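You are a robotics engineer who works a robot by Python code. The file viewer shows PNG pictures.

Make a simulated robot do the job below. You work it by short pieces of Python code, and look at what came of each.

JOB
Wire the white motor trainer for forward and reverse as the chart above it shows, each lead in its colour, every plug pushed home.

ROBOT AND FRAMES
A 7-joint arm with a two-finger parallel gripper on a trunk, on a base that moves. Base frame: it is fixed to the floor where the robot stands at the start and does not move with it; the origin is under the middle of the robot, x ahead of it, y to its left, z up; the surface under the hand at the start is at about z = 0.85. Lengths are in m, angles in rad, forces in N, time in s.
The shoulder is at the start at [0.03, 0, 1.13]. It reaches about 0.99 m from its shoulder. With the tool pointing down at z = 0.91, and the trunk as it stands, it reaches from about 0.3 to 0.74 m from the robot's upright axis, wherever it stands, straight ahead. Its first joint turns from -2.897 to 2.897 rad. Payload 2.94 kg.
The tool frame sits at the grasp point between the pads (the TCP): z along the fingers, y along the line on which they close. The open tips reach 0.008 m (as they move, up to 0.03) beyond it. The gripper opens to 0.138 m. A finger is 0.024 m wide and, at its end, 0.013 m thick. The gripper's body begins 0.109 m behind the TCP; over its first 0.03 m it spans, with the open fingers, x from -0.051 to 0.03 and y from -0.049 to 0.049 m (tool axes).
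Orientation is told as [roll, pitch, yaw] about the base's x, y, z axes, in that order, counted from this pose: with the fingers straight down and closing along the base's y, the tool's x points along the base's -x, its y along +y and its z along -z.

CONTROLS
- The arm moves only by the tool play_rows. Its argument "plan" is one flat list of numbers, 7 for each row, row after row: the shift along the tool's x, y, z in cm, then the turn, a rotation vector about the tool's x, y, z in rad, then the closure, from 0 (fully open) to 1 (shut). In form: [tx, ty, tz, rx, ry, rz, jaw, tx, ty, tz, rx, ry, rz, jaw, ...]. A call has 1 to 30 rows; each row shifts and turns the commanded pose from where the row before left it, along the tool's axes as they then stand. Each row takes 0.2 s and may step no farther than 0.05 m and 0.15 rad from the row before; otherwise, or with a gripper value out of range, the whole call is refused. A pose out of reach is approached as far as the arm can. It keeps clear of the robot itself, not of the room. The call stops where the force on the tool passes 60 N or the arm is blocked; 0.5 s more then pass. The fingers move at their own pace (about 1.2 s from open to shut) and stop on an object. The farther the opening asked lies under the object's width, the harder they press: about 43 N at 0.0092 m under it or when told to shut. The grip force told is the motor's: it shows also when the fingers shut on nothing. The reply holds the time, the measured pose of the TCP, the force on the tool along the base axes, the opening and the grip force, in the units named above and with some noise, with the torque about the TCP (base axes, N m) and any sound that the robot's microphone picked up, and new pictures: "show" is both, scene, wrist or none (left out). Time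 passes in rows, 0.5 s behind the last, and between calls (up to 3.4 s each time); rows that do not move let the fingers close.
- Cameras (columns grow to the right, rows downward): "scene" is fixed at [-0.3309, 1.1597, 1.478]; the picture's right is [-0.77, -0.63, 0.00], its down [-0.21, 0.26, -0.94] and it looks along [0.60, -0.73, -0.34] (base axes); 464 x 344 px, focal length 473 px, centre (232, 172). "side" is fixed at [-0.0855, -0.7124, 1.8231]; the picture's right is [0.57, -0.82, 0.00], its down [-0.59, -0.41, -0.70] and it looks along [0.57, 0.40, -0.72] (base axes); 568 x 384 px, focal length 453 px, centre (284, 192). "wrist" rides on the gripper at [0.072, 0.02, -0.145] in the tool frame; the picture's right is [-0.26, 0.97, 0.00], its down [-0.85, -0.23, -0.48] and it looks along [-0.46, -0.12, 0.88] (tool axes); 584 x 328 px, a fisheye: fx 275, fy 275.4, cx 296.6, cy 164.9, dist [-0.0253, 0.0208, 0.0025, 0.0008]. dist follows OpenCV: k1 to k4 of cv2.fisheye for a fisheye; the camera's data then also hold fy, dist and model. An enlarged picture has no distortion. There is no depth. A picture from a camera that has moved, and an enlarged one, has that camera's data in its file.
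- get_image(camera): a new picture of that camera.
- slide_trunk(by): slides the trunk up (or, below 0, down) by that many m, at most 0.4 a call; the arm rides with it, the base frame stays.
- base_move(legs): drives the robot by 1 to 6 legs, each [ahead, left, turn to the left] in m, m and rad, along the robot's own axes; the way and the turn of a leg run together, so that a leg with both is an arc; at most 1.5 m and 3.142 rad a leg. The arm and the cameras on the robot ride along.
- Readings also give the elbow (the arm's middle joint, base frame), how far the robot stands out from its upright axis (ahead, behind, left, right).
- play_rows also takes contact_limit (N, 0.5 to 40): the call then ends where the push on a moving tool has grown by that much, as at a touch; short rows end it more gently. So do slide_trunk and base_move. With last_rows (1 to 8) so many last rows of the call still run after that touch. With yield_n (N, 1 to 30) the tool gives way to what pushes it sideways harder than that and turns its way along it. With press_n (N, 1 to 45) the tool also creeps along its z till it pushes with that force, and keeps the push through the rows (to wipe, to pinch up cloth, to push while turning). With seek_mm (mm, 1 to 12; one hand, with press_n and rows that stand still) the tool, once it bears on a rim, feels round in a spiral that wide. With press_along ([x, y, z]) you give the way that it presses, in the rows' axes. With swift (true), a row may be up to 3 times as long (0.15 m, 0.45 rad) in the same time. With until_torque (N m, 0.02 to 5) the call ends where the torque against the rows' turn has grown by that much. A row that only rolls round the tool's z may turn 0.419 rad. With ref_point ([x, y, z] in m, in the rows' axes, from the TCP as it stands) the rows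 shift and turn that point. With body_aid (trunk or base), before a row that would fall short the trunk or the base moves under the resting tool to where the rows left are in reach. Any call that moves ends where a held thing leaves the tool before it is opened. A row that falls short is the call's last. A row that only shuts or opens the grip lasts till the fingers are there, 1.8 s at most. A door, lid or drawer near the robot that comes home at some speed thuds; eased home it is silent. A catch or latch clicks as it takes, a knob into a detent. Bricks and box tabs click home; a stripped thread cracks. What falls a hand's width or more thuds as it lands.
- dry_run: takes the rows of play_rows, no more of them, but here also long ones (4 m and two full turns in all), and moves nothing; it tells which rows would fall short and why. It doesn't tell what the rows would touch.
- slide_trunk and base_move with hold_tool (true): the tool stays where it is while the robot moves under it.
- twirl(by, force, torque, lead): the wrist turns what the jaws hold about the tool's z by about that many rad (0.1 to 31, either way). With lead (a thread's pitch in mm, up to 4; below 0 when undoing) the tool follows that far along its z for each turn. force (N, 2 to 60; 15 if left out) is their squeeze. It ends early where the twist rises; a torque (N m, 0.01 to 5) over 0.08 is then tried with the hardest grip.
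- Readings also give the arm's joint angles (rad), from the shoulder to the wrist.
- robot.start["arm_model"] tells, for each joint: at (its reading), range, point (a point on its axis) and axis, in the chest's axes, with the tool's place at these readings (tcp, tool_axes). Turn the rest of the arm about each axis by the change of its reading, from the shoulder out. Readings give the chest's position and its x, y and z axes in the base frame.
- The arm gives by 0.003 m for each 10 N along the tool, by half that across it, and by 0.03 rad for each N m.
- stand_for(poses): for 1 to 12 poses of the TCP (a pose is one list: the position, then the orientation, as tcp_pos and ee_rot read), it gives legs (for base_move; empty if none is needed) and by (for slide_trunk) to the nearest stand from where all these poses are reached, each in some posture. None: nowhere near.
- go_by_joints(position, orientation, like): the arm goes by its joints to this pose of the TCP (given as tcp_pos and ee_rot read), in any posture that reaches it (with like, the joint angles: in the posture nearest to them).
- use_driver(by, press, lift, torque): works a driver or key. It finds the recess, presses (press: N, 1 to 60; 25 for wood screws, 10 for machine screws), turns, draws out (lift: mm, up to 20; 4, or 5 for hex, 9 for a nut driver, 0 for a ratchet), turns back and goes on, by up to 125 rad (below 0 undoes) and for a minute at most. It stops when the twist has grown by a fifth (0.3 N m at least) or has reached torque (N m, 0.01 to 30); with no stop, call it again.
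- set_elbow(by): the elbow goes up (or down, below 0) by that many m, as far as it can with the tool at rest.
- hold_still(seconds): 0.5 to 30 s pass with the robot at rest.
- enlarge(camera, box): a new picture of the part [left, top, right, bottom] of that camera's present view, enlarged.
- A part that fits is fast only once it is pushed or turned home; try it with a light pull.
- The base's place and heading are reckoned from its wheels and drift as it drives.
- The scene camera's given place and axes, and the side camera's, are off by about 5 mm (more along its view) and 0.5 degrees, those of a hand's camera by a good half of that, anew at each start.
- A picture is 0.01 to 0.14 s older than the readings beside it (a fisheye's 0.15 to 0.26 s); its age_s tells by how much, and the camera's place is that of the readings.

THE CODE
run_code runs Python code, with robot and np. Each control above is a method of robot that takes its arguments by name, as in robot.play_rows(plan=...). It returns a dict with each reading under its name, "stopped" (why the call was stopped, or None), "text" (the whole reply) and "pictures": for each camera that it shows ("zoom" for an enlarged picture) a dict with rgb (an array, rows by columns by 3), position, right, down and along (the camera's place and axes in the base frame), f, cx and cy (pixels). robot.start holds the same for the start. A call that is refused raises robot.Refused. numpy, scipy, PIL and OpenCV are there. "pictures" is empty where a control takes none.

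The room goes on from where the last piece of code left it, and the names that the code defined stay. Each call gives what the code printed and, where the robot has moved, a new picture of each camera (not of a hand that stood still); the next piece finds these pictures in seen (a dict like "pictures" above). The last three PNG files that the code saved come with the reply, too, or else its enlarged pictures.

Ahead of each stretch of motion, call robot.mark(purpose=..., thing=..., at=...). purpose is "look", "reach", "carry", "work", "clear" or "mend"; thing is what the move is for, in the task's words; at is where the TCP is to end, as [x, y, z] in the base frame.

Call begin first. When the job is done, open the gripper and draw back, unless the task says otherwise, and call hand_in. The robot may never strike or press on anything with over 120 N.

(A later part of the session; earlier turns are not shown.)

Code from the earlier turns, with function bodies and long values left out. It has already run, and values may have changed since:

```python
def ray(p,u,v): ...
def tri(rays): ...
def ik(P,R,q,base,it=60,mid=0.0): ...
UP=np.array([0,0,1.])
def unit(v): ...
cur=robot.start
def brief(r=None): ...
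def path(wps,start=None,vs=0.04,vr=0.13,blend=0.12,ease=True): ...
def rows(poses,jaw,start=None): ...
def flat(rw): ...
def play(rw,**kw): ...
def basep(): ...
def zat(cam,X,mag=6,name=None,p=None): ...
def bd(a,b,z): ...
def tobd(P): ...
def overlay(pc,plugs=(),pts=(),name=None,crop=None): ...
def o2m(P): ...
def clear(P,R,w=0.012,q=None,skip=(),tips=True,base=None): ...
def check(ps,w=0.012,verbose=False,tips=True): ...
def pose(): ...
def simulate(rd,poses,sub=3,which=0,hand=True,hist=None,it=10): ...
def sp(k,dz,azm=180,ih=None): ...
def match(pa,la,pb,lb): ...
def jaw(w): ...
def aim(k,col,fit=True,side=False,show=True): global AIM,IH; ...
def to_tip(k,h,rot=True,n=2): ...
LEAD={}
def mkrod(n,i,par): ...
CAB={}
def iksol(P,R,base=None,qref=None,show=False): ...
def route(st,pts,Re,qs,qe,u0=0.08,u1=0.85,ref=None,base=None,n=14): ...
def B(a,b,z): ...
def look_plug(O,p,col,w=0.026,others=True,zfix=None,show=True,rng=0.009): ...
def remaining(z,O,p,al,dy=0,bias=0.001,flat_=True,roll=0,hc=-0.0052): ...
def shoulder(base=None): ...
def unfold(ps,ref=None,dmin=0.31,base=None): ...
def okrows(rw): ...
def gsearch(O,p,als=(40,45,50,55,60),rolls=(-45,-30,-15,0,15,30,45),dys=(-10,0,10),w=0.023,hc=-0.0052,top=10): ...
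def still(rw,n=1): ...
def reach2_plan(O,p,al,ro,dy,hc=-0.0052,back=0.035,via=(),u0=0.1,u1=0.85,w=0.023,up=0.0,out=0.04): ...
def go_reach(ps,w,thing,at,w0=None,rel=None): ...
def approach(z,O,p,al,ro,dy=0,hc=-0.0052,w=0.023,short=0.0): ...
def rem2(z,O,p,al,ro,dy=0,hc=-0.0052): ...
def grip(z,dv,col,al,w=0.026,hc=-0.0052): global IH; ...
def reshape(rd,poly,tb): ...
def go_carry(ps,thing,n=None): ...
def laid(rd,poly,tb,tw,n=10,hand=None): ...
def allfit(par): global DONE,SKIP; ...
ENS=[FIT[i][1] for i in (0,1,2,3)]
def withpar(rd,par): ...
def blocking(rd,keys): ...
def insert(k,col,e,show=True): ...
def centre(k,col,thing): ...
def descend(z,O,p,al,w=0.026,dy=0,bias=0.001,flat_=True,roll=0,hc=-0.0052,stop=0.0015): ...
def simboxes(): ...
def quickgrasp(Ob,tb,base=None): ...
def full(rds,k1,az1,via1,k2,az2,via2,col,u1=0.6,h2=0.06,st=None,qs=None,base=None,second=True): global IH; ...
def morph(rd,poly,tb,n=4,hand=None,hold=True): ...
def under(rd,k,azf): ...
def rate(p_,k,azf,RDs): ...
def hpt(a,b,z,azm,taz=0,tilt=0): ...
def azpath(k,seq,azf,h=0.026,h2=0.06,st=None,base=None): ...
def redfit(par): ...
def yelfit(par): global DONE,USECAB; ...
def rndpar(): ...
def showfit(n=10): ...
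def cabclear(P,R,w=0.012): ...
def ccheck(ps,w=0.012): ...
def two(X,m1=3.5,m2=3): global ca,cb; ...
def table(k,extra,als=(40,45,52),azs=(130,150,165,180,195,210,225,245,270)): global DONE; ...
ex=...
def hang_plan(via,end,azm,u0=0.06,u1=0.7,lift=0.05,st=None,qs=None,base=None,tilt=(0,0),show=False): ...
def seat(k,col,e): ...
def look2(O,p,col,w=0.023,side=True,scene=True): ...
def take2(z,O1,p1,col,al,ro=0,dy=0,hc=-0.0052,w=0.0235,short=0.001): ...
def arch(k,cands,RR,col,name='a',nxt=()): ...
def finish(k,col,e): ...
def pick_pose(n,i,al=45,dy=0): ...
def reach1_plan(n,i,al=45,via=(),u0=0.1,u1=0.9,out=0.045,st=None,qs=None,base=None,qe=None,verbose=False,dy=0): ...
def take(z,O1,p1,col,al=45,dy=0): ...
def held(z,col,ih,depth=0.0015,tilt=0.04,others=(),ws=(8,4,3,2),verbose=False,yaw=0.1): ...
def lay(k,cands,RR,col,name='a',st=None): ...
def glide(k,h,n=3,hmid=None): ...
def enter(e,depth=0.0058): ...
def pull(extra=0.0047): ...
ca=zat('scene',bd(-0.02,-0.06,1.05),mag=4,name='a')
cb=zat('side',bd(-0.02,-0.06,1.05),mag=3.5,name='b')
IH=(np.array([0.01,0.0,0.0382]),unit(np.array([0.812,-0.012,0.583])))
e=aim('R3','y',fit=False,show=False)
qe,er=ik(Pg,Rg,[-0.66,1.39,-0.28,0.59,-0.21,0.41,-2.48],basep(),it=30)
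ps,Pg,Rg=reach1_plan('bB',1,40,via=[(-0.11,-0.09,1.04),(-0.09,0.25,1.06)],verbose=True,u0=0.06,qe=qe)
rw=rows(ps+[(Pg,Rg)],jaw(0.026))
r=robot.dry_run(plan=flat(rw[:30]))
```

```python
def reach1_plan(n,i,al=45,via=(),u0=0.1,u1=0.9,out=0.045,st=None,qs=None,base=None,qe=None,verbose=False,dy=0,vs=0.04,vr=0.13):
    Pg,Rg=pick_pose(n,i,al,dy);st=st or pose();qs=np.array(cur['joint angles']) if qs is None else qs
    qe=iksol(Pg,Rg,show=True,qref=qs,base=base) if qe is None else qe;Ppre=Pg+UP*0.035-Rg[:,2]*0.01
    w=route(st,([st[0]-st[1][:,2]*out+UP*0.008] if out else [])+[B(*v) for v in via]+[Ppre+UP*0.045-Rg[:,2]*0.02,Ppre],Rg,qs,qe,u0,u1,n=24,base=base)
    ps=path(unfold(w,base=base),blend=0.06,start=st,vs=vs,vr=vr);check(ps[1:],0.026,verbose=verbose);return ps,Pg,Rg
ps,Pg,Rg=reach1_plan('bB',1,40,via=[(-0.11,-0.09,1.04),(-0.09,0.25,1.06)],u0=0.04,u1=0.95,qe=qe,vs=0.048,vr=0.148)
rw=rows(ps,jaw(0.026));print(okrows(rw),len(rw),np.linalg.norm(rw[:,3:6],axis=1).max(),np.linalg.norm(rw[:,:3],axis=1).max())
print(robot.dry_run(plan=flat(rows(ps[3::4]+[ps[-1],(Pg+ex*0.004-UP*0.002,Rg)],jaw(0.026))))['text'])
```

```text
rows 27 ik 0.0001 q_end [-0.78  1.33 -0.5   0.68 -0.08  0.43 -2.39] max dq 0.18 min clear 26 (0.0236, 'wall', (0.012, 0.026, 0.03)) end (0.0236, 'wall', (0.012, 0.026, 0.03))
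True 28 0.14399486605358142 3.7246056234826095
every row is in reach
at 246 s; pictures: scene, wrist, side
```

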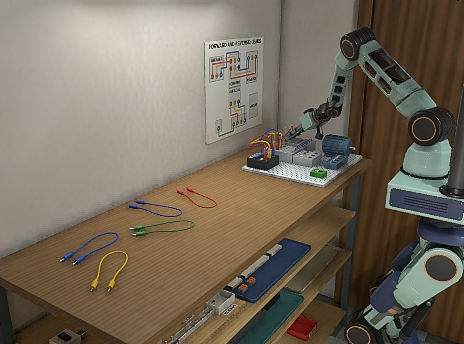

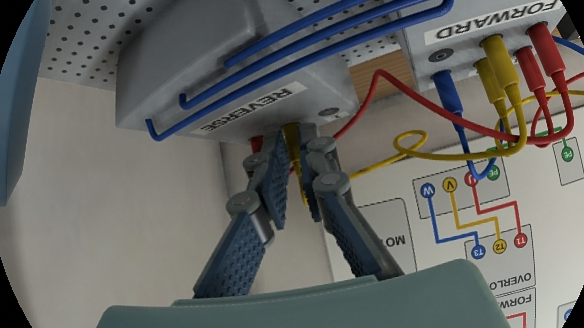

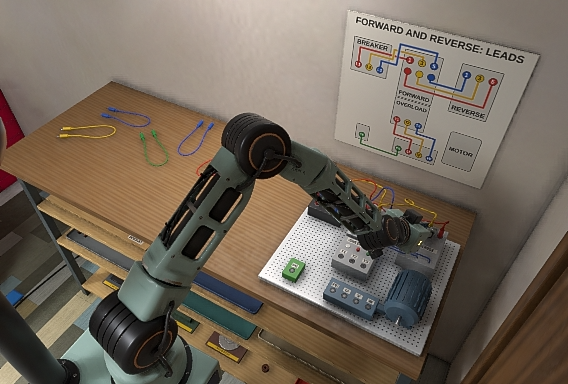

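```python
print(rw[:3].round(3))
go_reach(ps,0.026,'blue lead for FORWARD to REVERSE, first plug',Pg,w0=0.018,rel='yellow lead, plug in REVERSE 3')
z,O1,p1=look_plug(*LEAD['bB'][1],'b')
ca=zat('scene',bd(-0.02,-0.08,0.94),mag=7,name='b');cb=zat('side',bd(-0.0,-0.08,0.94),mag=5,name='c')
```

```text
[[-0.3   -0.001 -2.304 -0.003  0.001 -0.005  0.812]
 [-0.501  0.66  -3.593 -0.051  0.013 -0.096  0.812]
 [-0.535  1.014 -3.362 -0.057  0.014 -0.111  0.812]]
t 253.0 tcp [0.7851 0.2192 0.9204] rot [-0.002  0.874 -2.887] F [0.1, -0.7, 0.1] w 0.0253 gf 0.1 
 q [-0.764, 1.335, -0.471, 0.656, -0.117, 0.443, -2.368] stop None
plug [0.8256 0.2293 0.8547] [ 0.9654  0.2607 -0.0032] n [123] med 0.15 {}
seen-map mm [0.3 2.9 1. ] az 9.7 el -0.2 fk-cam tool mm [ 0.4 -1.3 -1.6]
at 253 s; pictures: scene, wrist, side, a.png, b.png, c.png
```

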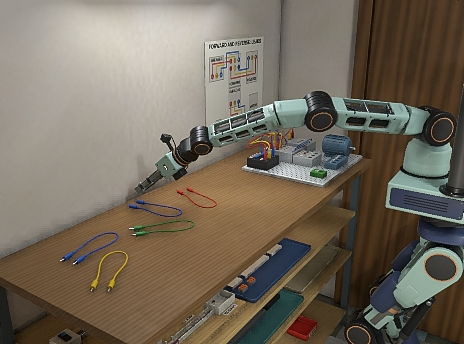

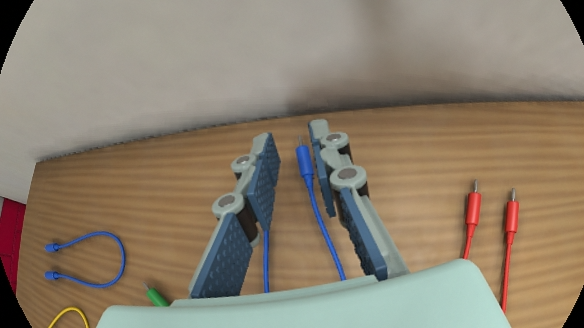

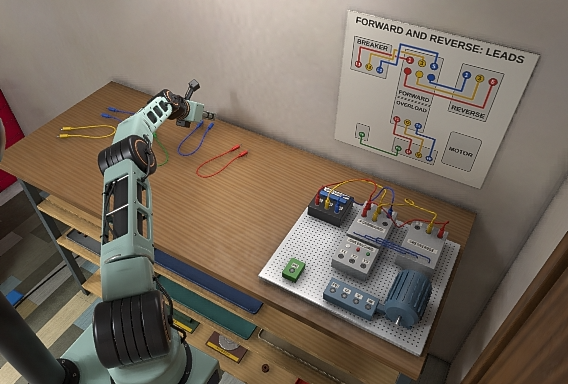

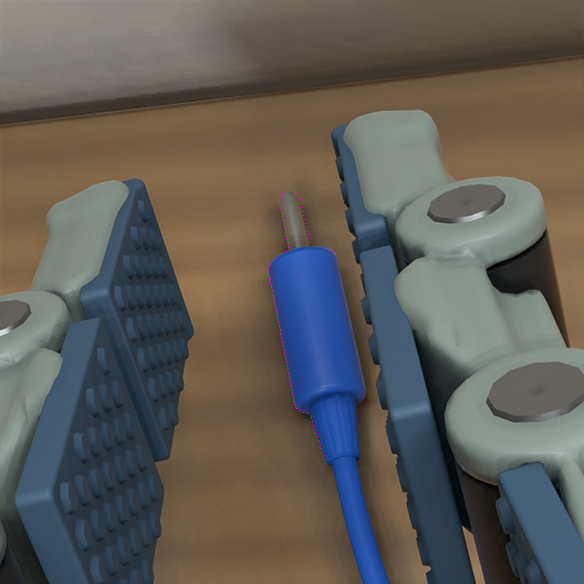

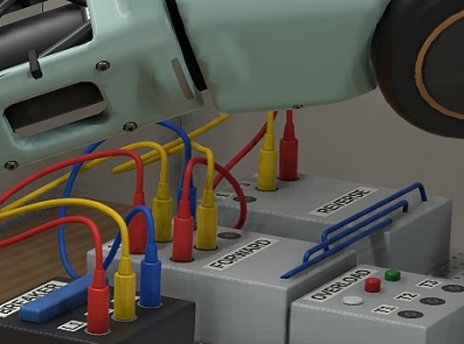

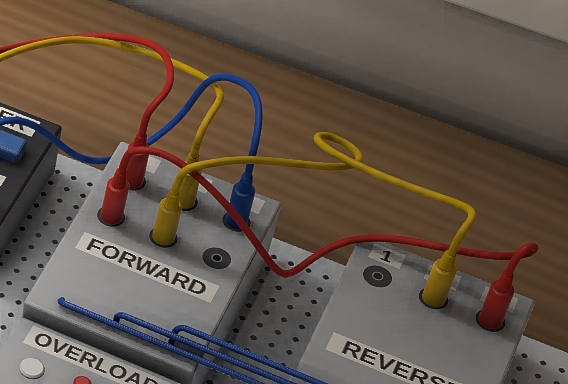

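```python
def take(z,O1,p1,col,al=45,dy=0):
    descend(z,O1,p1,al,dy=dy,stop=0.0007);z,O1,p1=look_plug(O1,p1,col);dv=remaining(z,O1,p1,al,dy=dy)
    if np.abs(dv[:2]).max()<0.004 and -0.005<dv[2]<0.002: grip(z,dv,col,al);return True
    print('not gripped');return False
ok=take(z,O1,p1,'b',al=40)
```

```text
t 254.3 tcp [0.792  0.2203 0.8799] rot [-0.004  0.871 -2.879] F [-0.5, -0.1, -0.4] w 0.0253 gf 0.0 
 q [-0.733, 1.442, -0.466, 0.546, -0.126, 0.445, -2.346] stop None
plug [0.8245 0.2308 0.8546] [ 0.9645  0.2641 -0.0041] n [233] med 0.2 {}
seen-map mm [-0.9  1.6 -0.2] az 9.9 el -0.2 fk-cam tool mm [ 1.1 -2.2 -1.6]
remaining mm [ 0.6  1.3 -0.7] rot [-0.003 -0.     0.003]
t 255.1 tcp [0.79   0.2204 0.8801] rot [-0.004  0.871 -2.879] F [0.0, -0.4, -0.6] w 0.012 gf 42.9 
 q [-0.731, 1.449, -0.466, 0.529, -0.126, 0.456, -2.346] stop None
plug [0.8239 0.2306 0.8553] [ 0.9645  0.2641 -0.0004] n [126] med 0.02 {}
IH (array([ 0.0034, -0.0002,  0.0401]), array([ 0.6428, -0.0028,  0.766 ])) nominal (array([0.0038, 0.    , 0.0403]), array([0.6428, 0.    , 0.766 ]))
at 255 s; pictures: scene, wrist, side, a.png
```

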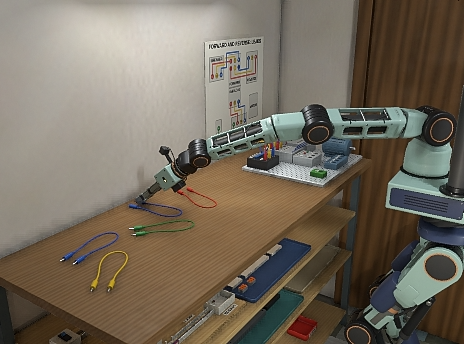

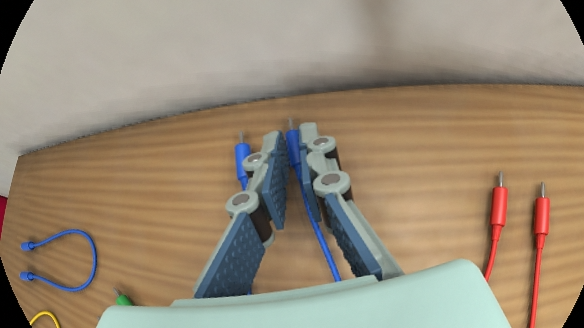

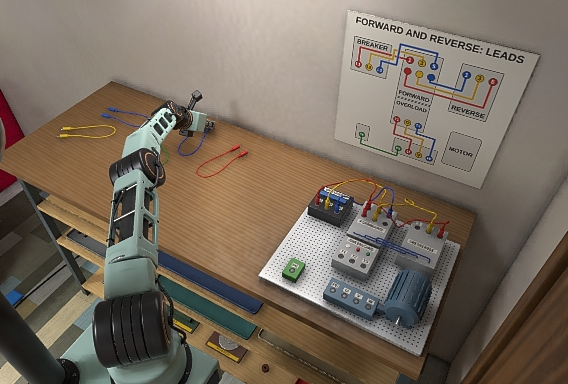

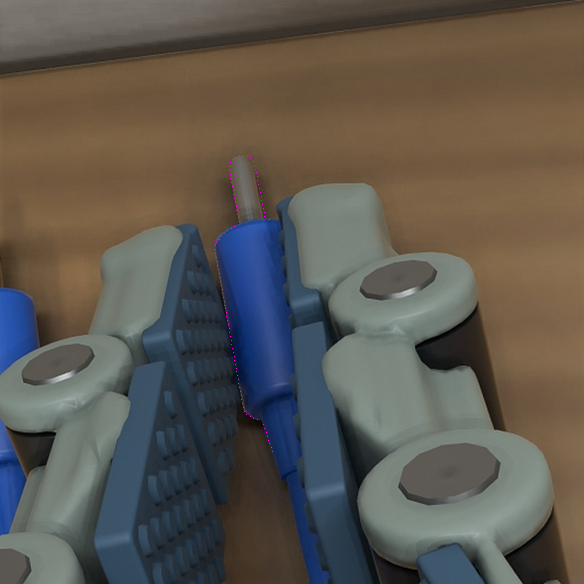

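```python
RD=[mkrod('bB',1,p) for p in ENS];st0=pose()
ps1=hang_plan([(0.07,0.63,1.04),(0.0,0.55,1.165),(-0.17,0.28,1.175)],(-0.205,0.06,1.155),250,show=True,u1=0.85,lift=0.03);check(ps1[1:],verbose=True)
print([np.linalg.norm(P-R[:,2]*0.272-shoulder()).round(2).item() for P,R in ps1])
R1_=[];hs=[]
for rd in RD:
    r=rd.copy();r.dt=0.2;h=[];simulate(r,[st0]+ps1+[ps1[-1]]*4,sub=2,it=8,hist=h);R1_.append(r);O,t=r.free();print(O.round(3),t.round(2));hs.append(np.array([x[-1] for x in h]))
print(hs[1].round(3)[::2]);print(R1_[1].nodes()[::3].round(3))
LY=lay('G5',[([(-0.205,0.06,1.115,255),(-0.14,-0.03,1.07,255),(-0.085,-0.07,1.0,245),(-0.06,-0.066,0.938,236)],233),
 ([(-0.205,0.06,1.115,255),(-0.18,-0.03,1.05,255),(-0.13,-0.08,0.99,245),(-0.06,-0.066,0.938,236)],233),
 ([(-0.205,0.06,1.115,265),(-0.17,-0.03,1.06,265,170,15),(-0.11,-0.08,0.99,250,170,25),(-0.06,-0.066,0.938,240,170,10)],238),
 ([(-0.205,0.06,1.115,240),(-0.14,-0.03,1.07,225),(-0.085,-0.06,1.0,215),(-0.06,-0.063,0.938,210)],210)],R1_,'b',st=ps1[-1])
```

```text
2.66 [ 0.88  0.31  0.21  1.55  0.6   1.53 -1.97]
    8.3 [ 1.23  0.37  0.68  1.55 -2.69 -1.46  1.29]
rows 26 ik 1.4416 q_end [-0.14  0.93 -1.62  1.42  1.29  2.01  3.  ] max dq 3.04 min clear 13 (-0.0663, 'table', 'arm') end (0.2187, 'rwall', (0.0, 0.0, -0.272))
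[-0.77  1.32 -0.47  0.62 -0.11  0.53 -2.32] (0.0324, 'wall', (0.012, 0.019, 0.03))
[-0.79  1.28 -0.48  0.6  -0.09  0.66 -2.26] (0.047, 'wall', (0.012, 0.019, 0.03))
[-0.78  1.28 -0.49  0.48 -0.06  0.84 -2.18] (0.0586, 'wall', (0.012, -0.019, 0.03))
[-0.72  1.38 -0.48  0.15 -0.03  1.11 -2.11] (0.069, 'wall', (0.012, -0.019, 0.03))
[-0.72  1.33 -0.47  0.15 -0.01  1.21 -2.02] (0.0798, 'wall', (0.012, -0.019, 0.03))
[-0.72  1.28 -0.46  0.15  0.02  1.3  -1.94] (0.0907, 'wall', (0.012, -0.019, 0.03))
[-0.71  1.23 -0.46  0.15  0.06  1.39 -1.87] (0.1018, 'wall', (0.012, -0.019, 0.03))
[-0.69  1.19 -0.46  0.15  0.1   1.47 -1.8 ] (0.1132, 'wall', (0.012, -0.019, 0.03))
[-0.67  1.14 -0.46  0.15  0.16  1.54 -1.72] (0.1251, 'wall', (0.012, -0.019, 0.03))
[-0.64  1.1  -0.47  0.15  0.22  1.61 -1.65] (0.1379, 'wall', (0.012, -0.019, 0.03))
[-0.6   1.06 -0.48  0.15  0.29  1.67 -1.58] (0.1526, 'wall', (0.012, -0.019, 0.03))
[-0.54  1.05 -0.47  0.09  0.36  1.75 -1.49] (0.1694, 'wall', (0.012, -0.019, 0.03))
[ 0.2   2.06 -0.28  0.03  0.55  2.01  0.09] (-0.0661, 'table', 'arm')
[ 0.26  2.06 -0.31  0.03  0.47  2.01  0.7 ] (-0.0663, 'table', 'arm')
[0.72 2.06 0.13 0.03 0.92 2.01 3.  ] (-0.0657, 'table', 'arm')
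[-2.33  2.06  1.28  0.03  2.07  1.    3.  ] (0.2423, 'wall', (0.03, -0.05, -0.109))
[-2.6   2.06 -0.12  0.03  0.67  2.01  3.  ] (0.2631, 'wall', (-0.051, -0.05, -0.109))
[-2.42  2.06  0.17  0.03  0.96  2.01  3.  ] (0.2801, 'wall', (-0.051, -0.05, -0.109))
[-2.86  2.06  1.31  0.03  2.07  1.77  3.  ] (0.2966, 'wall', (-0.051, -0.05, -0.109))
[-2.72  2.06 -0.39  0.03  0.41  0.91  3.  ] (0.285, 'plugL1', (0.012, -0.019, 0.03))
[-0.09  1.91 -1.19  0.03 -0.35  2.01  2.46] (0.0139, 'table', 'arm')
[-0.59  0.4  -1.32  1.73  1.04  1.64  3.  ] (0.2639, 'plugL1', (0.012, -0.019, 0.03))
[-0.44  0.94 -1.76  1.56  1.34  2.01  3.  ] (0.2603, 'plugL1', (0.012, -0.019, 0.03))
[-0.32  0.94 -1.71  1.51  1.32  2.01  3.  ] (0.2601, 'plugL2', (0.012, -0.019, 0.03))
[-0.2   0.94 -1.65  1.45  1.3   2.01  3.  ] (0.2381, 'rwall', (0.0, 0.0, -0.272))
[-0.14  0.93 -1.62  1.42  1.29  2.01  3.  ] (0.2187, 'rwall', (0.0, 0.0, -0.272))
[0.7, 0.7, 0.7, 0.71, 0.72, 0.73, 0.74, 0.74, 0.74, 0.75, 0.74, 0.74, 0.72, 0.69, 0.67, 0.64, 0.61, 0.58, 0.56, 0.54, 0.52, 0.52, 0.52, 0.52, 0.53, 0.55, 0.55]
[-0.203  0.106  0.904] [ 0.02  0.06 -1.  ]
[-0.21   0.101  0.891] [-0.04  0.03 -1.  ]
[-0.199  0.106  0.908] [ 0.    0.04 -1.  ]
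[-0.206  0.097  0.888] [ 0.    0.07 -1.  ]
[[ 0.171  0.678  0.838]
 [ 0.17   0.679  0.851]
 [ 0.17   0.679  0.849]
 [ 0.167  0.68   0.848]
 [ 0.142  0.676  0.84 ]
 [ 0.042  0.647  0.848]
 [-0.057  0.583  0.862]
 [-0.088  0.523  0.873]
 [-0.12   0.458  0.882]
 [-0.152  0.391  0.89 ]
 [-0.178  0.32   0.894]
 [-0.19   0.242  0.891]
 [-0.201  0.162  0.884]
 [-0.21   0.102  0.878]
 [-0.21   0.102  0.877]
 [-0.211  0.102  0.877]]
[[-0.206  0.061  1.19 ]
 [-0.214  0.09   1.195]
 [-0.218  0.101  1.149]
 [-0.225  0.105  1.101]
 [-0.222  0.107  1.054]
 [-0.213  0.103  1.007]
 [-0.209  0.101  0.959]
 [-0.211  0.102  0.877]]
[(-0.205, 0.06, 1.115, 255), (-0.14, -0.03, 1.07, 255), (-0.085, -0.07, 1.0, 245), (-0.06, -0.066, 0.938, 236)] 233 10
    [-0.198  0.103  0.867] [-0.96  0.28 -0.05] [ 0.012 52.     0.   ] 0.031
    [-0.201  0.106  0.869] [-0.91  0.4   0.09] [ 0.009 60.     0.   ] 0.032
    [-0.191  0.103  0.868] [-0.95  0.31 -0.04] [ 0.012 52.     0.   ] 0.032
    [-0.199  0.098  0.868] [-0.99  0.16  0.02] [ 0.009 60.     0.   ] 0.031
[(-0.205, 0.06, 1.115, 255), (-0.18, -0.03, 1.05, 255), (-0.13, -0.08, 0.99, 245), (-0.06, -0.066, 0.938, 236)] 233 10
    [-0.187  0.101  0.867] [-0.95  0.27 -0.17] [ 0.015 45.     0.   ] 0.032
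    [-0.206  0.107  0.867] [-0.86  0.49 -0.12] [ 0.014 45.     0.   ] 0.033
    [-0.189  0.102  0.867] [-0.95  0.31 -0.09] [ 0.012 52.     0.   ] 0.032
    [-0.198  0.099  0.868] [-0.98  0.21 -0.01] [ 0.01 52.    0.  ] 0.031
[(-0.205, 0.06, 1.115, 265), (-0.17, -0.03, 1.06, 265, 170, 15), (-0.11, -0.08, 0.99, 250, 170, 25), (-0.06, -0.066, 0.938, 240, 170, 10)] 238 12
    [-0.189  0.099  0.867] [-0.96  0.25 -0.14] [ 0.015 45.     0.   ] 0.032
    [-0.216  0.101  0.867] [-0.1   0.98 -0.18] [-0.012 45.    30.   ] 0.03
    [-0.195  0.104  0.867] [-0.95  0.3  -0.07] [ 0.012 52.     0.   ] 0.032
    [-0.207  0.092  0.867] [-0.19  0.95 -0.25] [-0. 45.  0.] 0.032
[(-0.205, 0.06, 1.115, 240), (-0.14, -0.03, 1.07, 225), (-0.085, -0.06, 1.0, 215), (-0.06, -0.063, 0.938, 210)] 210 10
    [-0.182  0.097  0.868] [-0.86  0.51 -0.01] [ 0.01 45.    0.  ] 0.03
    [-0.198  0.101  0.869] [-0.9   0.44  0.05] [ 0.009 60.     0.   ] 0.031
    [-0.177  0.097  0.868] [-0.84  0.55  0.03] [ 0.01 52.    0.  ] 0.031
    [-0.195  0.096  0.868] [-0.91  0.42  0.03] [ 0.009 60.     0.   ] 0.031
at 255 s; pictures: a.png
```

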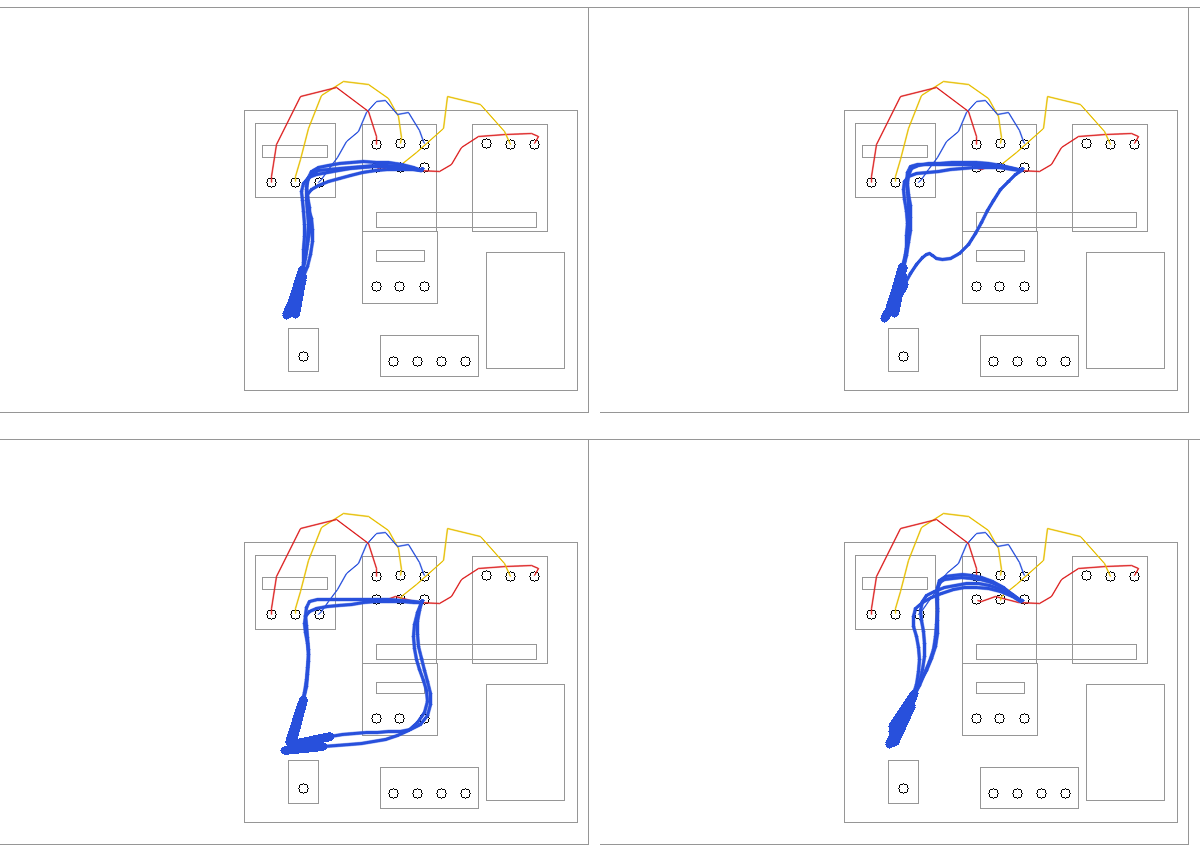

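```python
ps1=hang_plan([(0.09,0.625,1.03),(0.01,0.55,1.165),(-0.16,0.28,1.18)],(-0.195,0.065,1.16),250,u0=0.22,u1=0.97,lift=0.03);check(ps1[1:],verbose=True)
print([np.linalg.norm(P-R[:,2]*0.272-shoulder()).round(2).item() for P,R in ps1])
R1_=[];hs=[]
for rd in RD:
    r=rd.copy();r.dt=0.2;h=[];simulate(r,[st0]+ps1+[ps1[-1]]*4,sub=2,it=8,hist=h);R1_.append(r);O,t=r.free();print(O.round(3),t.round(2));hs.append(np.array([x[-1] for x in h]))
print(hs[1].round(3)[::2]);print(R1_[1].nodes()[::3].round(3))
print(robot.dry_run(plan=flat(rows(ps1,1)[:30]))['text'],len(ps1))
```

```text
rows 27 ik 0.0001 q_end [ 0.07  0.42 -0.85  1.52  0.9   1.74 -2.16] max dq 0.14 min clear 0 (0.0299, 'wall', (0.012, 0.019, 0.03)) end (0.2237, 'rwall', (0.0, 0.0, -0.272))
[-0.78  1.28 -0.46  0.73 -0.13  0.42 -2.38] (0.0299, 'wall', (0.012, 0.019, 0.03))
[-0.81  1.17 -0.46  0.85 -0.14  0.41 -2.39] (0.0434, 'wall', (0.012, 0.019, 0.03))
[-0.85  1.07 -0.47  0.95 -0.14  0.41 -2.41] (0.0584, 'wall', (0.012, 0.019, 0.03))
[-0.88  0.99 -0.48  1.01 -0.14  0.45 -2.4 ] (0.0738, 'wall', (0.012, 0.019, 0.03))
[-0.9   0.93 -0.5   1.03 -0.13  0.53 -2.37] (0.0889, 'wall', (0.012, 0.019, 0.03))
[-0.92  0.89 -0.52  1.   -0.11  0.65 -2.31] (0.1032, 'wall', (0.012, -0.019, 0.03))
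[-0.92  0.88 -0.54  0.94 -0.08  0.79 -2.24] (0.1128, 'wall', (0.012, -0.019, 0.03))
[-0.9   0.87 -0.54  0.87 -0.04  0.93 -2.17] (0.1221, 'wall', (0.012, -0.019, 0.03))
[-0.88  0.87 -0.55  0.78 -0.01  1.07 -2.1 ] (0.1317, 'wall', (0.012, -0.019, 0.03))
[-0.85  0.86 -0.55  0.69  0.03  1.2  -2.04] (0.142, 'wall', (0.012, -0.019, 0.03))
[-0.82  0.84 -0.55  0.66  0.07  1.29 -1.97] (0.1535, 'wall', (0.012, -0.019, 0.03))
[-0.81  0.79 -0.55  0.72  0.1   1.33 -1.9 ] (0.1662, 'wall', (0.012, -0.019, 0.03))
[-0.81  0.72 -0.56  0.82  0.13  1.33 -1.84] (0.1802, 'wall', (0.012, -0.019, 0.03))
[-0.8   0.64 -0.56  0.93  0.16  1.32 -1.79] (0.1949, 'wall', (0.012, -0.019, 0.03))
[-0.78  0.56 -0.57  1.04  0.2   1.31 -1.75] (0.2106, 'wall', (0.012, -0.019, 0.03))
[-0.76  0.48 -0.58  1.15  0.24  1.3  -1.72] (0.2273, 'wall', (0.012, -0.019, 0.03))
[-0.73  0.4  -0.59  1.26  0.29  1.28 -1.7 ] (0.2443, 'wall', (0.03, -0.05, -0.109))
[-0.69  0.32 -0.61  1.36  0.33  1.27 -1.69] (0.2602, 'wall', (0.03, -0.05, -0.109))
[-0.64  0.25 -0.63  1.46  0.39  1.27 -1.7 ] (0.2782, 'wall', (0.03, -0.05, -0.109))
[-0.59  0.19 -0.66  1.54  0.44  1.28 -1.72] (0.2954, 'wall', (0.03, -0.05, -0.109))
[-0.51  0.16 -0.69  1.6   0.51  1.31 -1.78] (0.2885, 'plugL1', (0.012, -0.019, 0.03))
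[-0.43  0.16 -0.73  1.63  0.59  1.36 -1.85] (0.2761, 'plugL1', (0.012, -0.019, 0.03))
[-0.33  0.19 -0.77  1.64  0.68  1.43 -1.93] (0.2664, 'plugL1', (0.012, -0.019, 0.03))
[-0.22  0.25 -0.81  1.63  0.76  1.51 -2.01] (0.2619, 'plugL1', (0.012, -0.019, 0.03))
[-0.1   0.31 -0.83  1.6   0.83  1.6  -2.08] (0.2606, 'plugL2', (0.012, -0.019, 0.03))
[ 0.02  0.39 -0.84  1.55  0.88  1.7  -2.13] (0.2443, 'rwall', (0.0, 0.0, -0.272))
[ 0.07  0.42 -0.85  1.52  0.9   1.74 -2.16] (0.2237, 'rwall', (0.0, 0.0, -0.272))
[0.7, 0.69, 0.67, 0.66, 0.65, 0.65, 0.66, 0.66, 0.67, 0.68, 0.69, 0.69, 0.69, 0.68, 0.67, 0.65, 0.63, 0.61, 0.59, 0.57, 0.56, 0.54, 0.54, 0.54, 0.54, 0.54, 0.55, 0.56]
[-0.193  0.112  0.91 ] [ 0.02  0.05 -1.  ]
[-0.202  0.107  0.896] [-0.04  0.02 -1.  ]
[-0.189  0.111  0.914] [-0.    0.01 -1.  ]
[-0.196  0.103  0.893] [ 0.    0.06 -1.  ]
[[ 0.171  0.678  0.837]
 [ 0.173  0.679  0.82 ]
 [ 0.17   0.684  0.849]
 [ 0.158  0.681  0.848]
 [ 0.126  0.667  0.848]
 [ 0.039  0.627  0.848]
 [-0.063  0.569  0.848]
 [-0.095  0.523  0.857]
 [-0.12   0.475  0.868]
 [-0.146  0.418  0.879]
 [-0.173  0.355  0.889]
 [-0.186  0.284  0.892]
 [-0.192  0.208  0.889]
 [-0.2    0.131  0.885]
 [-0.202  0.108  0.883]
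 [-0.202  0.107  0.882]]
[[-0.196  0.066  1.195]
 [-0.206  0.095  1.2  ]
 [-0.21   0.106  1.154]
 [-0.217  0.109  1.106]
 [-0.214  0.111  1.059]
 [-0.205  0.108  1.012]
 [-0.201  0.106  0.964]
 [-0.203  0.107  0.882]]
every row is in reach 28
at 255 s; pictures: scene, wrist, side
```

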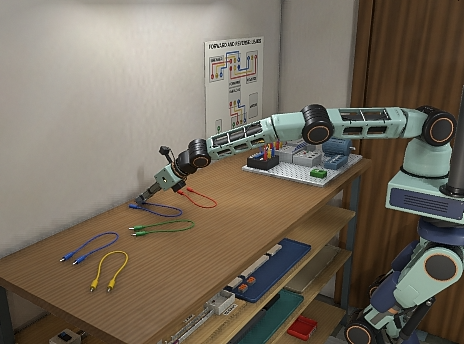

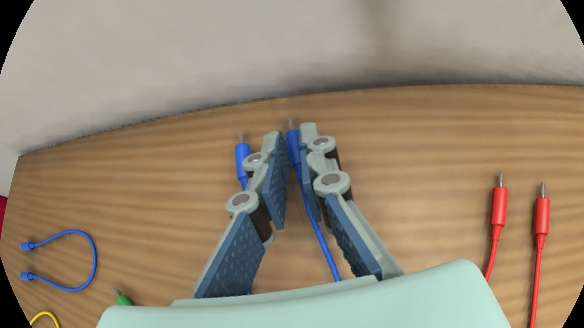

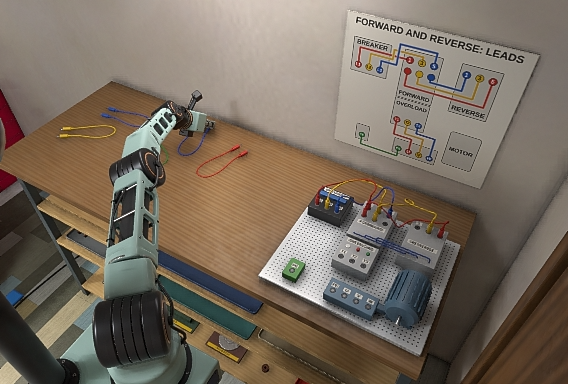

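```python
ps1=hang_plan([(0.08,0.625,1.05),(-0.025,0.575,1.225),(-0.16,0.28,1.20)],(-0.195,0.065,1.16),250,u0=0.28,u1=0.98,lift=0.03);check(ps1[1:])
wd=[np.linalg.norm(P-R[:,2]*0.272-shoulder()).round(3).item() for P,R in ps1];print(wd,len(ps1))
R1_=[];hs=[]
for rd in RD:
    r=rd.copy();r.dt=0.2;h=[];simulate(r,[st0]+ps1+[ps1[-1]]*4,sub=2,it=8,hist=h);R1_.append(r);O,t=r.free();print(O.round(3),t.round(2));hs.append(np.array([x[-1] for x in h]))
print(hs[1].round(3)[6:20])
if max(wd)<0.704 and len(ps1)<=29: go_carry(ps1,'blue lead, first plug to FORWARD lower 5')
```

```text
rows 28 ik 0.0001 q_end [ 0.05  0.43 -0.87  1.52  0.91  1.75 -2.17] max dq 0.18 min clear 0 (0.0307, 'wall', (0.012, 0.019, 0.03)) end (0.2237, 'rwall', (0.0, 0.0, -0.272))
[0.701, 0.687, 0.674, 0.661, 0.65, 0.64, 0.635, 0.638, 0.649, 0.664, 0.681, 0.695, 0.702, 0.7, 0.691, 0.678, 0.663, 0.647, 0.628, 0.609, 0.589, 0.571, 0.557, 0.547, 0.543, 0.542, 0.547, 0.555, 0.561] 29
[-0.193  0.112  0.91 ] [ 0.02  0.05 -1.  ]
[-0.202  0.107  0.896] [-0.05  0.02 -1.  ]
[-0.19   0.111  0.914] [-0.    0.01 -1.  ]
[-0.197  0.103  0.893] [-0.    0.06 -1.  ]
[[ 0.16   0.683  0.837]
 [ 0.132  0.669  0.844]
 [ 0.085  0.65   0.848]
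 [ 0.025  0.629  0.848]
 [-0.06   0.607  0.851]
 [-0.084  0.604  0.874]
 [-0.096  0.597  0.89 ]
 [-0.106  0.583  0.899]
 [-0.115  0.562  0.901]
 [-0.123  0.54   0.903]
 [-0.131  0.515  0.904]
 [-0.14   0.488  0.906]
 [-0.149  0.459  0.908]
 [-0.158  0.428  0.909]]
t 261.5 tcp [ 0.5241 -0.3967  1.1963] rot [-0.001 -0.695  1.317] F [-0.7, -0.8, -1.0] w 0.012 gf 42.4 
 q [0.038, 0.414, -0.881, 1.538, 0.901, 1.738, -2.168] stop None
at 262 s; pictures: scene, wrist, side
```

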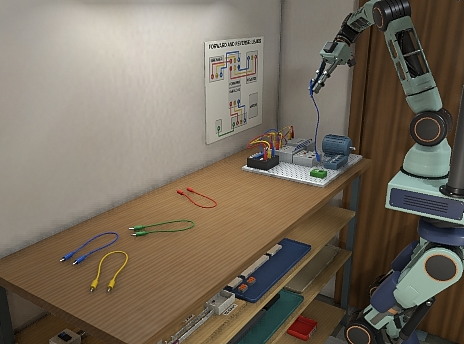

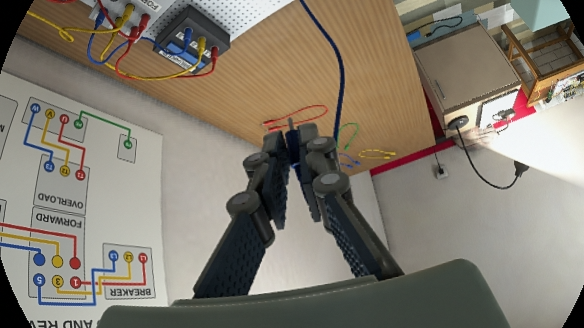

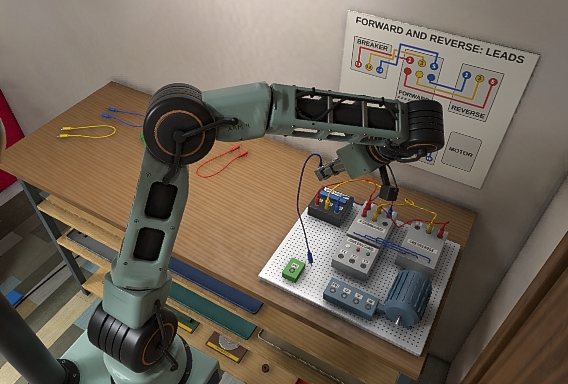

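```python
two(bd(-0.2,0.09,1.03),3,2.2)
```

```text
at 265 s; pictures: a.png, b.png
```

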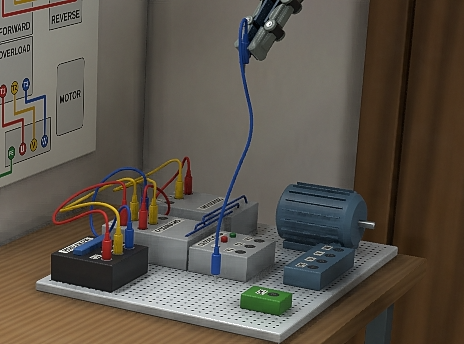

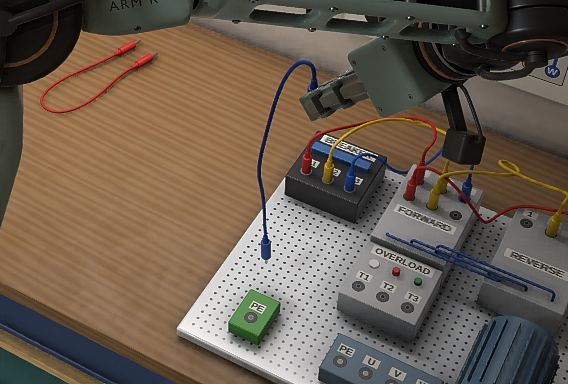

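```python
X,err=tri([ray(ca,215,275),ray(cb,266,258)]);print(tobd(X),err)
Ob=tobd(o2m(pose()[0]+pose()[1]@IH[0]));print(Ob)
c=match(cb,[(297,62),(283,78),(270,110),(262,145),(259,180),(263,205),(265,235)],ca,[(243,18),(240,35),(243,65),(249,95),(251,125),(245,160),(232,185),(222,215),(217,250)]);print(c.round(3));print(R1_[1].nodes()[::3].round(3))
top=Ob+[0,0,0.036];poly=[tuple(top),tuple(top+[-0.001,0.004,0.014])]+[tuple(x) for x in c]
R2_=[morph(r,poly,-UP,hold=False,n=1) for r in R1_];print(R2_[1].nodes()[::3].round(3))
LY=lay('G5',[([(-0.195,0.07,1.12,250),(-0.13,-0.02,1.08,245),(-0.08,-0.065,1.0,238),(-0.06,-0.066,0.938,233)],230),
 ([(-0.195,0.07,1.12,250),(-0.18,-0.03,1.05,250),(-0.13,-0.08,0.99,245),(-0.06,-0.066,0.938,236)],233),
 ([(-0.195,0.07,1.12,240),(-0.12,0.0,1.08,225),(-0.075,-0.055,1.0,215),(-0.06,-0.063,0.938,212)],212),
 ([(-0.195,0.07,1.12,250),(-0.10,0.0,1.09,245),(-0.06,-0.05,1.02,238),(-0.058,-0.064,0.938,233)],230)],R2_,'b')
```

```text
[-0.1944  0.1103  0.899 ] [0.0006731239738403614, 0.0006731239738400927]
[-0.1978  0.0682  1.1628]
[[-0.2    0.085  1.214]
 [-0.205  0.096  1.192]
 [-0.215  0.103  1.156]
 [-0.226  0.105  1.116]
 [-0.225  0.107  1.063]
 [-0.206  0.111  1.003]
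 [-0.196  0.112  0.941]]
[[-0.196  0.066  1.195]
 [-0.206  0.095  1.2  ]
 [-0.211  0.105  1.154]
 [-0.217  0.108  1.106]
 [-0.215  0.111  1.059]
 [-0.205  0.108  1.012]
 [-0.202  0.106  0.964]
 [-0.203  0.107  0.882]]
[[-0.196  0.066  1.195]
 [-0.205  0.098  1.192]
 [-0.215  0.108  1.147]
 [-0.223  0.111  1.1  ]
 [-0.222  0.114  1.052]
 [-0.209  0.116  1.006]
 [-0.198  0.117  0.959]
 [-0.202  0.114  0.877]]
[(-0.195, 0.07, 1.12, 250), (-0.13, -0.02, 1.08, 245), (-0.08, -0.065, 1.0, 238), (-0.06, -0.066, 0.938, 233)] 230 10
    [-0.196  0.119  0.869] [-0.99  0.1   0.09] [ 0.009 60.     0.   ] 0.028
    [-0.189  0.117  0.87 ] [-0.94  0.31  0.14] [ 0.004 60.     0.   ] 0.029
    [-0.189  0.13   0.869] [-0.98  0.17  0.09] [ 0.009 60.     0.   ] 0.028
    [-0.195  0.112  0.87 ] [-0.99  0.13  0.1 ] [ 0.009 60.     0.   ] 0.027
[(-0.195, 0.07, 1.12, 250), (-0.18, -0.03, 1.05, 250), (-0.13, -0.08, 0.99, 245), (-0.06, -0.066, 0.938, 236)] 233 11
    [-0.188  0.121  0.868] [-0.99  0.14 -0.01] [ 0.009 52.     0.   ] 0.029
    [-0.199  0.113  0.867] [-0.35  0.89 -0.3 ] [ 0.009 45.     0.   ] 0.029
    [-0.186  0.132  0.867] [-0.98  0.2  -0.05] [ 0.012 52.     0.   ] 0.028
    [-0.193  0.115  0.869] [-0.97  0.24  0.1 ] [ 0.008 60.     0.   ] 0.028
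[(-0.195, 0.07, 1.12, 240), (-0.12, 0.0, 1.08, 225), (-0.075, -0.055, 1.0, 215), (-0.06, -0.063, 0.938, 212)] 212 10
    [-0.195  0.114  0.869] [-0.99  0.14  0.07] [ 0.009 60.     0.   ] 0.028
    [-0.187  0.115  0.869] [-0.93  0.35  0.09] [ 0.009 60.     0.   ] 0.028
    [-0.183  0.128  0.869] [-0.94  0.32  0.09] [ 0.009 60.     0.   ] 0.027
    [-0.193  0.11   0.869] [-0.94  0.32  0.08] [ 0.009 60.     0.   ] 0.028
[(-0.195, 0.07, 1.12, 250), (-0.1, 0.0, 1.09, 245), (-0.06, -0.05, 1.02, 238), (-0.058, -0.064, 0.938, 233)] 230 10
    [-0.193  0.118  0.869] [-0.99  0.08  0.07] [ 0.009 60.     0.   ] 0.028
    [-0.187  0.115  0.87 ] [-0.94  0.32  0.14] [ 0.004 60.     0.   ] 0.029
    [-0.187  0.129  0.87 ] [-0.97  0.2   0.1 ] [ 0.008 60.     0.   ] 0.028
    [-0.193  0.11   0.869] [-0.97  0.22  0.1 ] [ 0.008 60.     0.   ] 0.028
at 265 s; pictures: a.png
```

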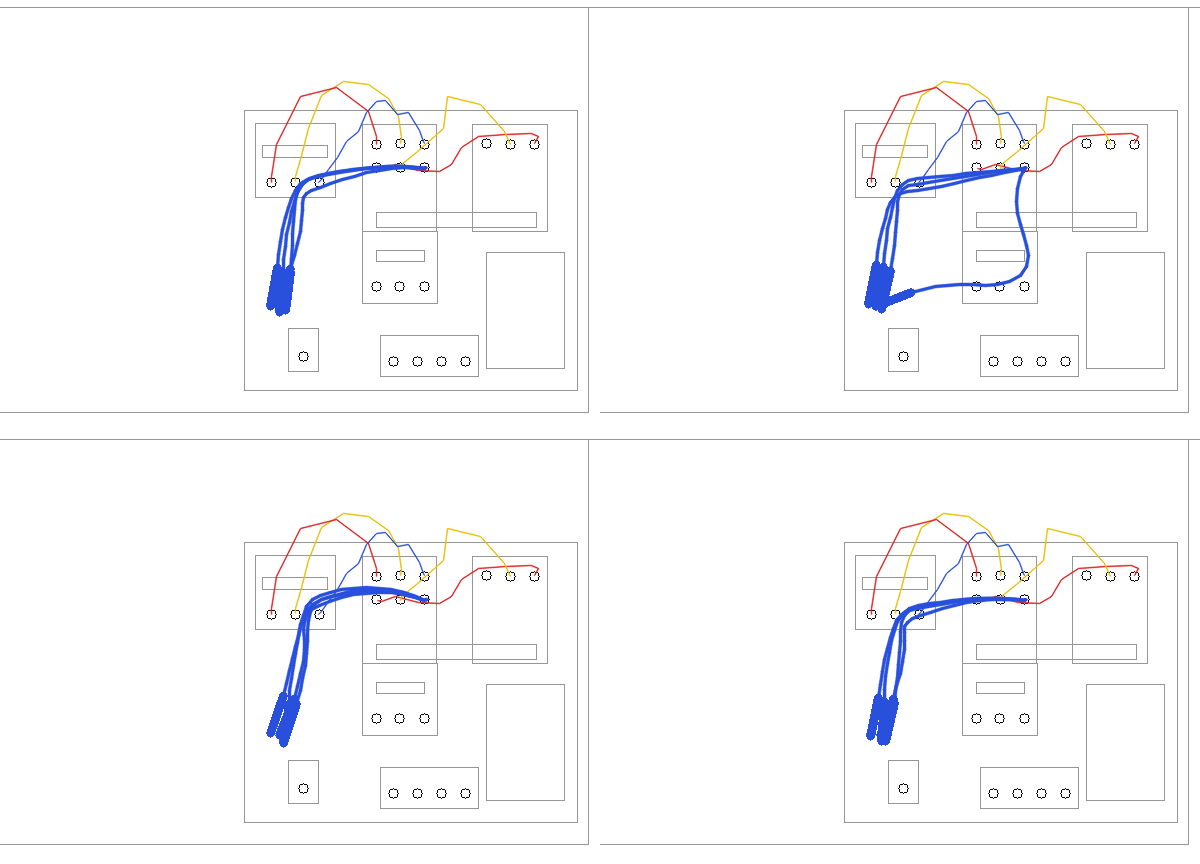

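```python
seq=[(-0.197,0.068,1.12,250),(-0.135,-0.02,1.075,245),(-0.085,-0.065,1.0,238),(-0.06,-0.066,0.939,232)]
st=pose();p2=path(unfold(path([hpt(*s) for s in seq],vs=0.02,vr=0.06,start=st),IH[0]),blend=0.03,start=st);check(p2)
print([np.linalg.norm(P-R[:,2]*0.272-shoulder()).round(2).item() for P,R in p2]);print(clear(*sp('G5',-0.001,232),skip=('fwd',)))
go_carry(p2,'blue lead, first plug to FORWARD lower 5')
e=aim('G5','b');zat('scene',bd(-0.09,0.03,0.93),mag=6,name='c')
```

```text
rows 9 ik 0.0 q_end [ 0.35  1.01 -0.73  1.22  1.3   1.5  -2.16] max dq 0.11 min clear 8 (0.0218, 'wires', (0.012, 0.019, 0.03)) end (0.0218, 'wires', (0.012, 0.019, 0.03))
[0.55, 0.55, 0.57, 0.6, 0.61, 0.62, 0.63, 0.62, 0.62]
(0.0064, 'plugF5', (-0.012, -0.019, 0.03))
t 267.6 tcp [ 0.6666 -0.5161  0.9724] rot [ 0.013 -0.7    0.996] F [0.5, -0.3, -0.3] w 0.012 gf 42.9 
 q [0.363, 1.018, -0.724, 1.208, 1.292, 1.506, -2.15] stop None
sockets 5 G5 R1 T2 T1 PE adj [ 0.0005 -0.0025  0.0001 -0.0005  0.0028 -0.0027] rms px 0.09
plug [ 0.6799 -0.4983  0.9378] [ 0.001  -0.0039 -1.    ] n [122, 35] med 0.07 {}
IH (array([ 0.0032, -0.0003,  0.0407]), array([ 0.6445, -0.0129,  0.7645])) tip-socket mm [-31.1 -10.4  18.2] axis [ 0.001 -0.004 -1.   ]
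at 268 s; pictures: scene, wrist, side, a.png, b.png, c.png
```

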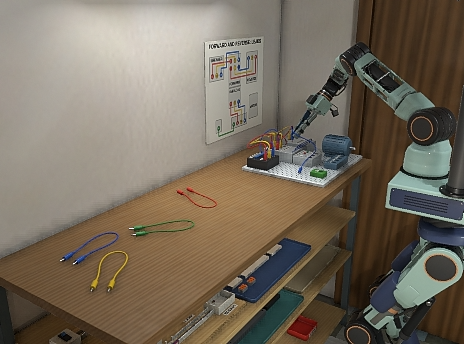

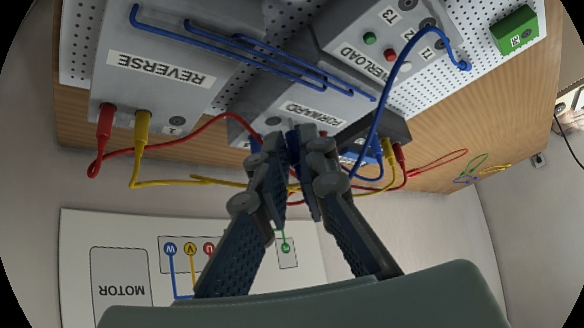

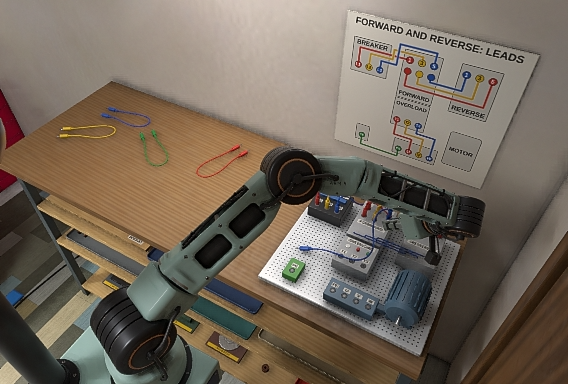

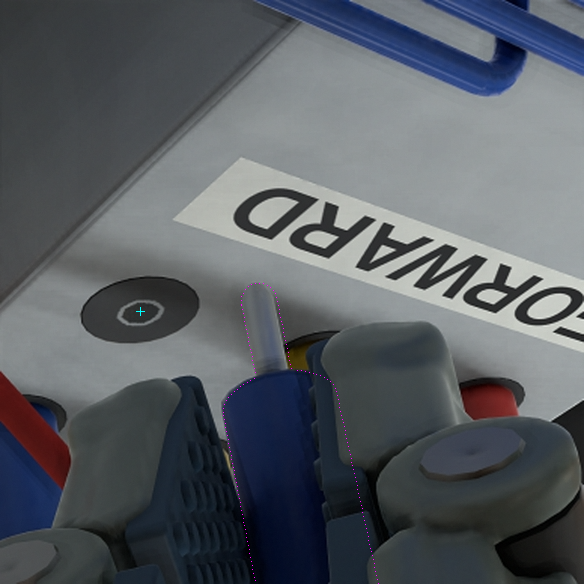

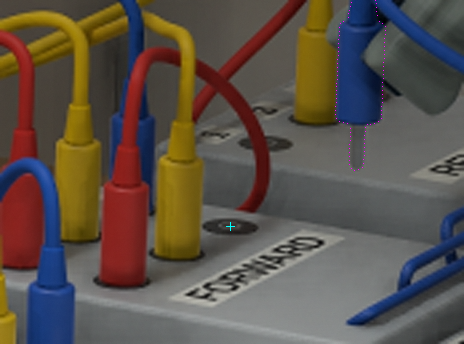

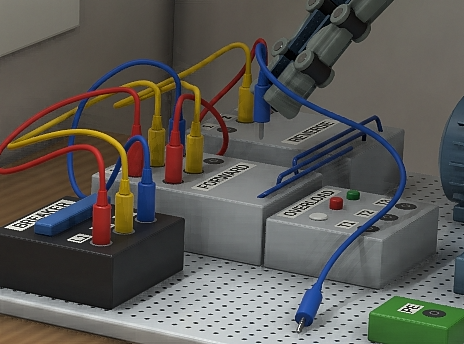

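```python
robot.mark(purpose='carry',thing='blue lead, first plug to FORWARD lower 5',at=list(map(float,sp('G5',0.021,232)[0])))
play(glide('G5',0.006,4));brief();e=aim('G5','b')
```

```text
t 269.3 tcp [ 0.6999 -0.5009  0.9588] rot [ 0.012 -0.7    0.999] F [0.7, 1.0, 0.3] w 0.012 gf 43.3 
 q [0.347, 1.087, -0.719, 1.101, 1.332, 1.491, -2.08] stop None
sockets 4 G5 R1 T1 PE adj [ 0.0005 -0.0034  0.0007  0.0021  0.0031 -0.0008] rms px 0.05
plug [ 0.713  -0.4841  0.9251] [-0.0045 -0.0039 -1.    ] n [123, 37] med 0.04 {}
IH (array([ 0.003 , -0.0004,  0.0412]), array([ 0.6475, -0.0093,  0.762 ])) tip-socket mm [3.1 0.6 5.5] axis [-0.005 -0.004 -1.   ]
at 269 s; pictures: scene, wrist, side, a.png, b.png
```

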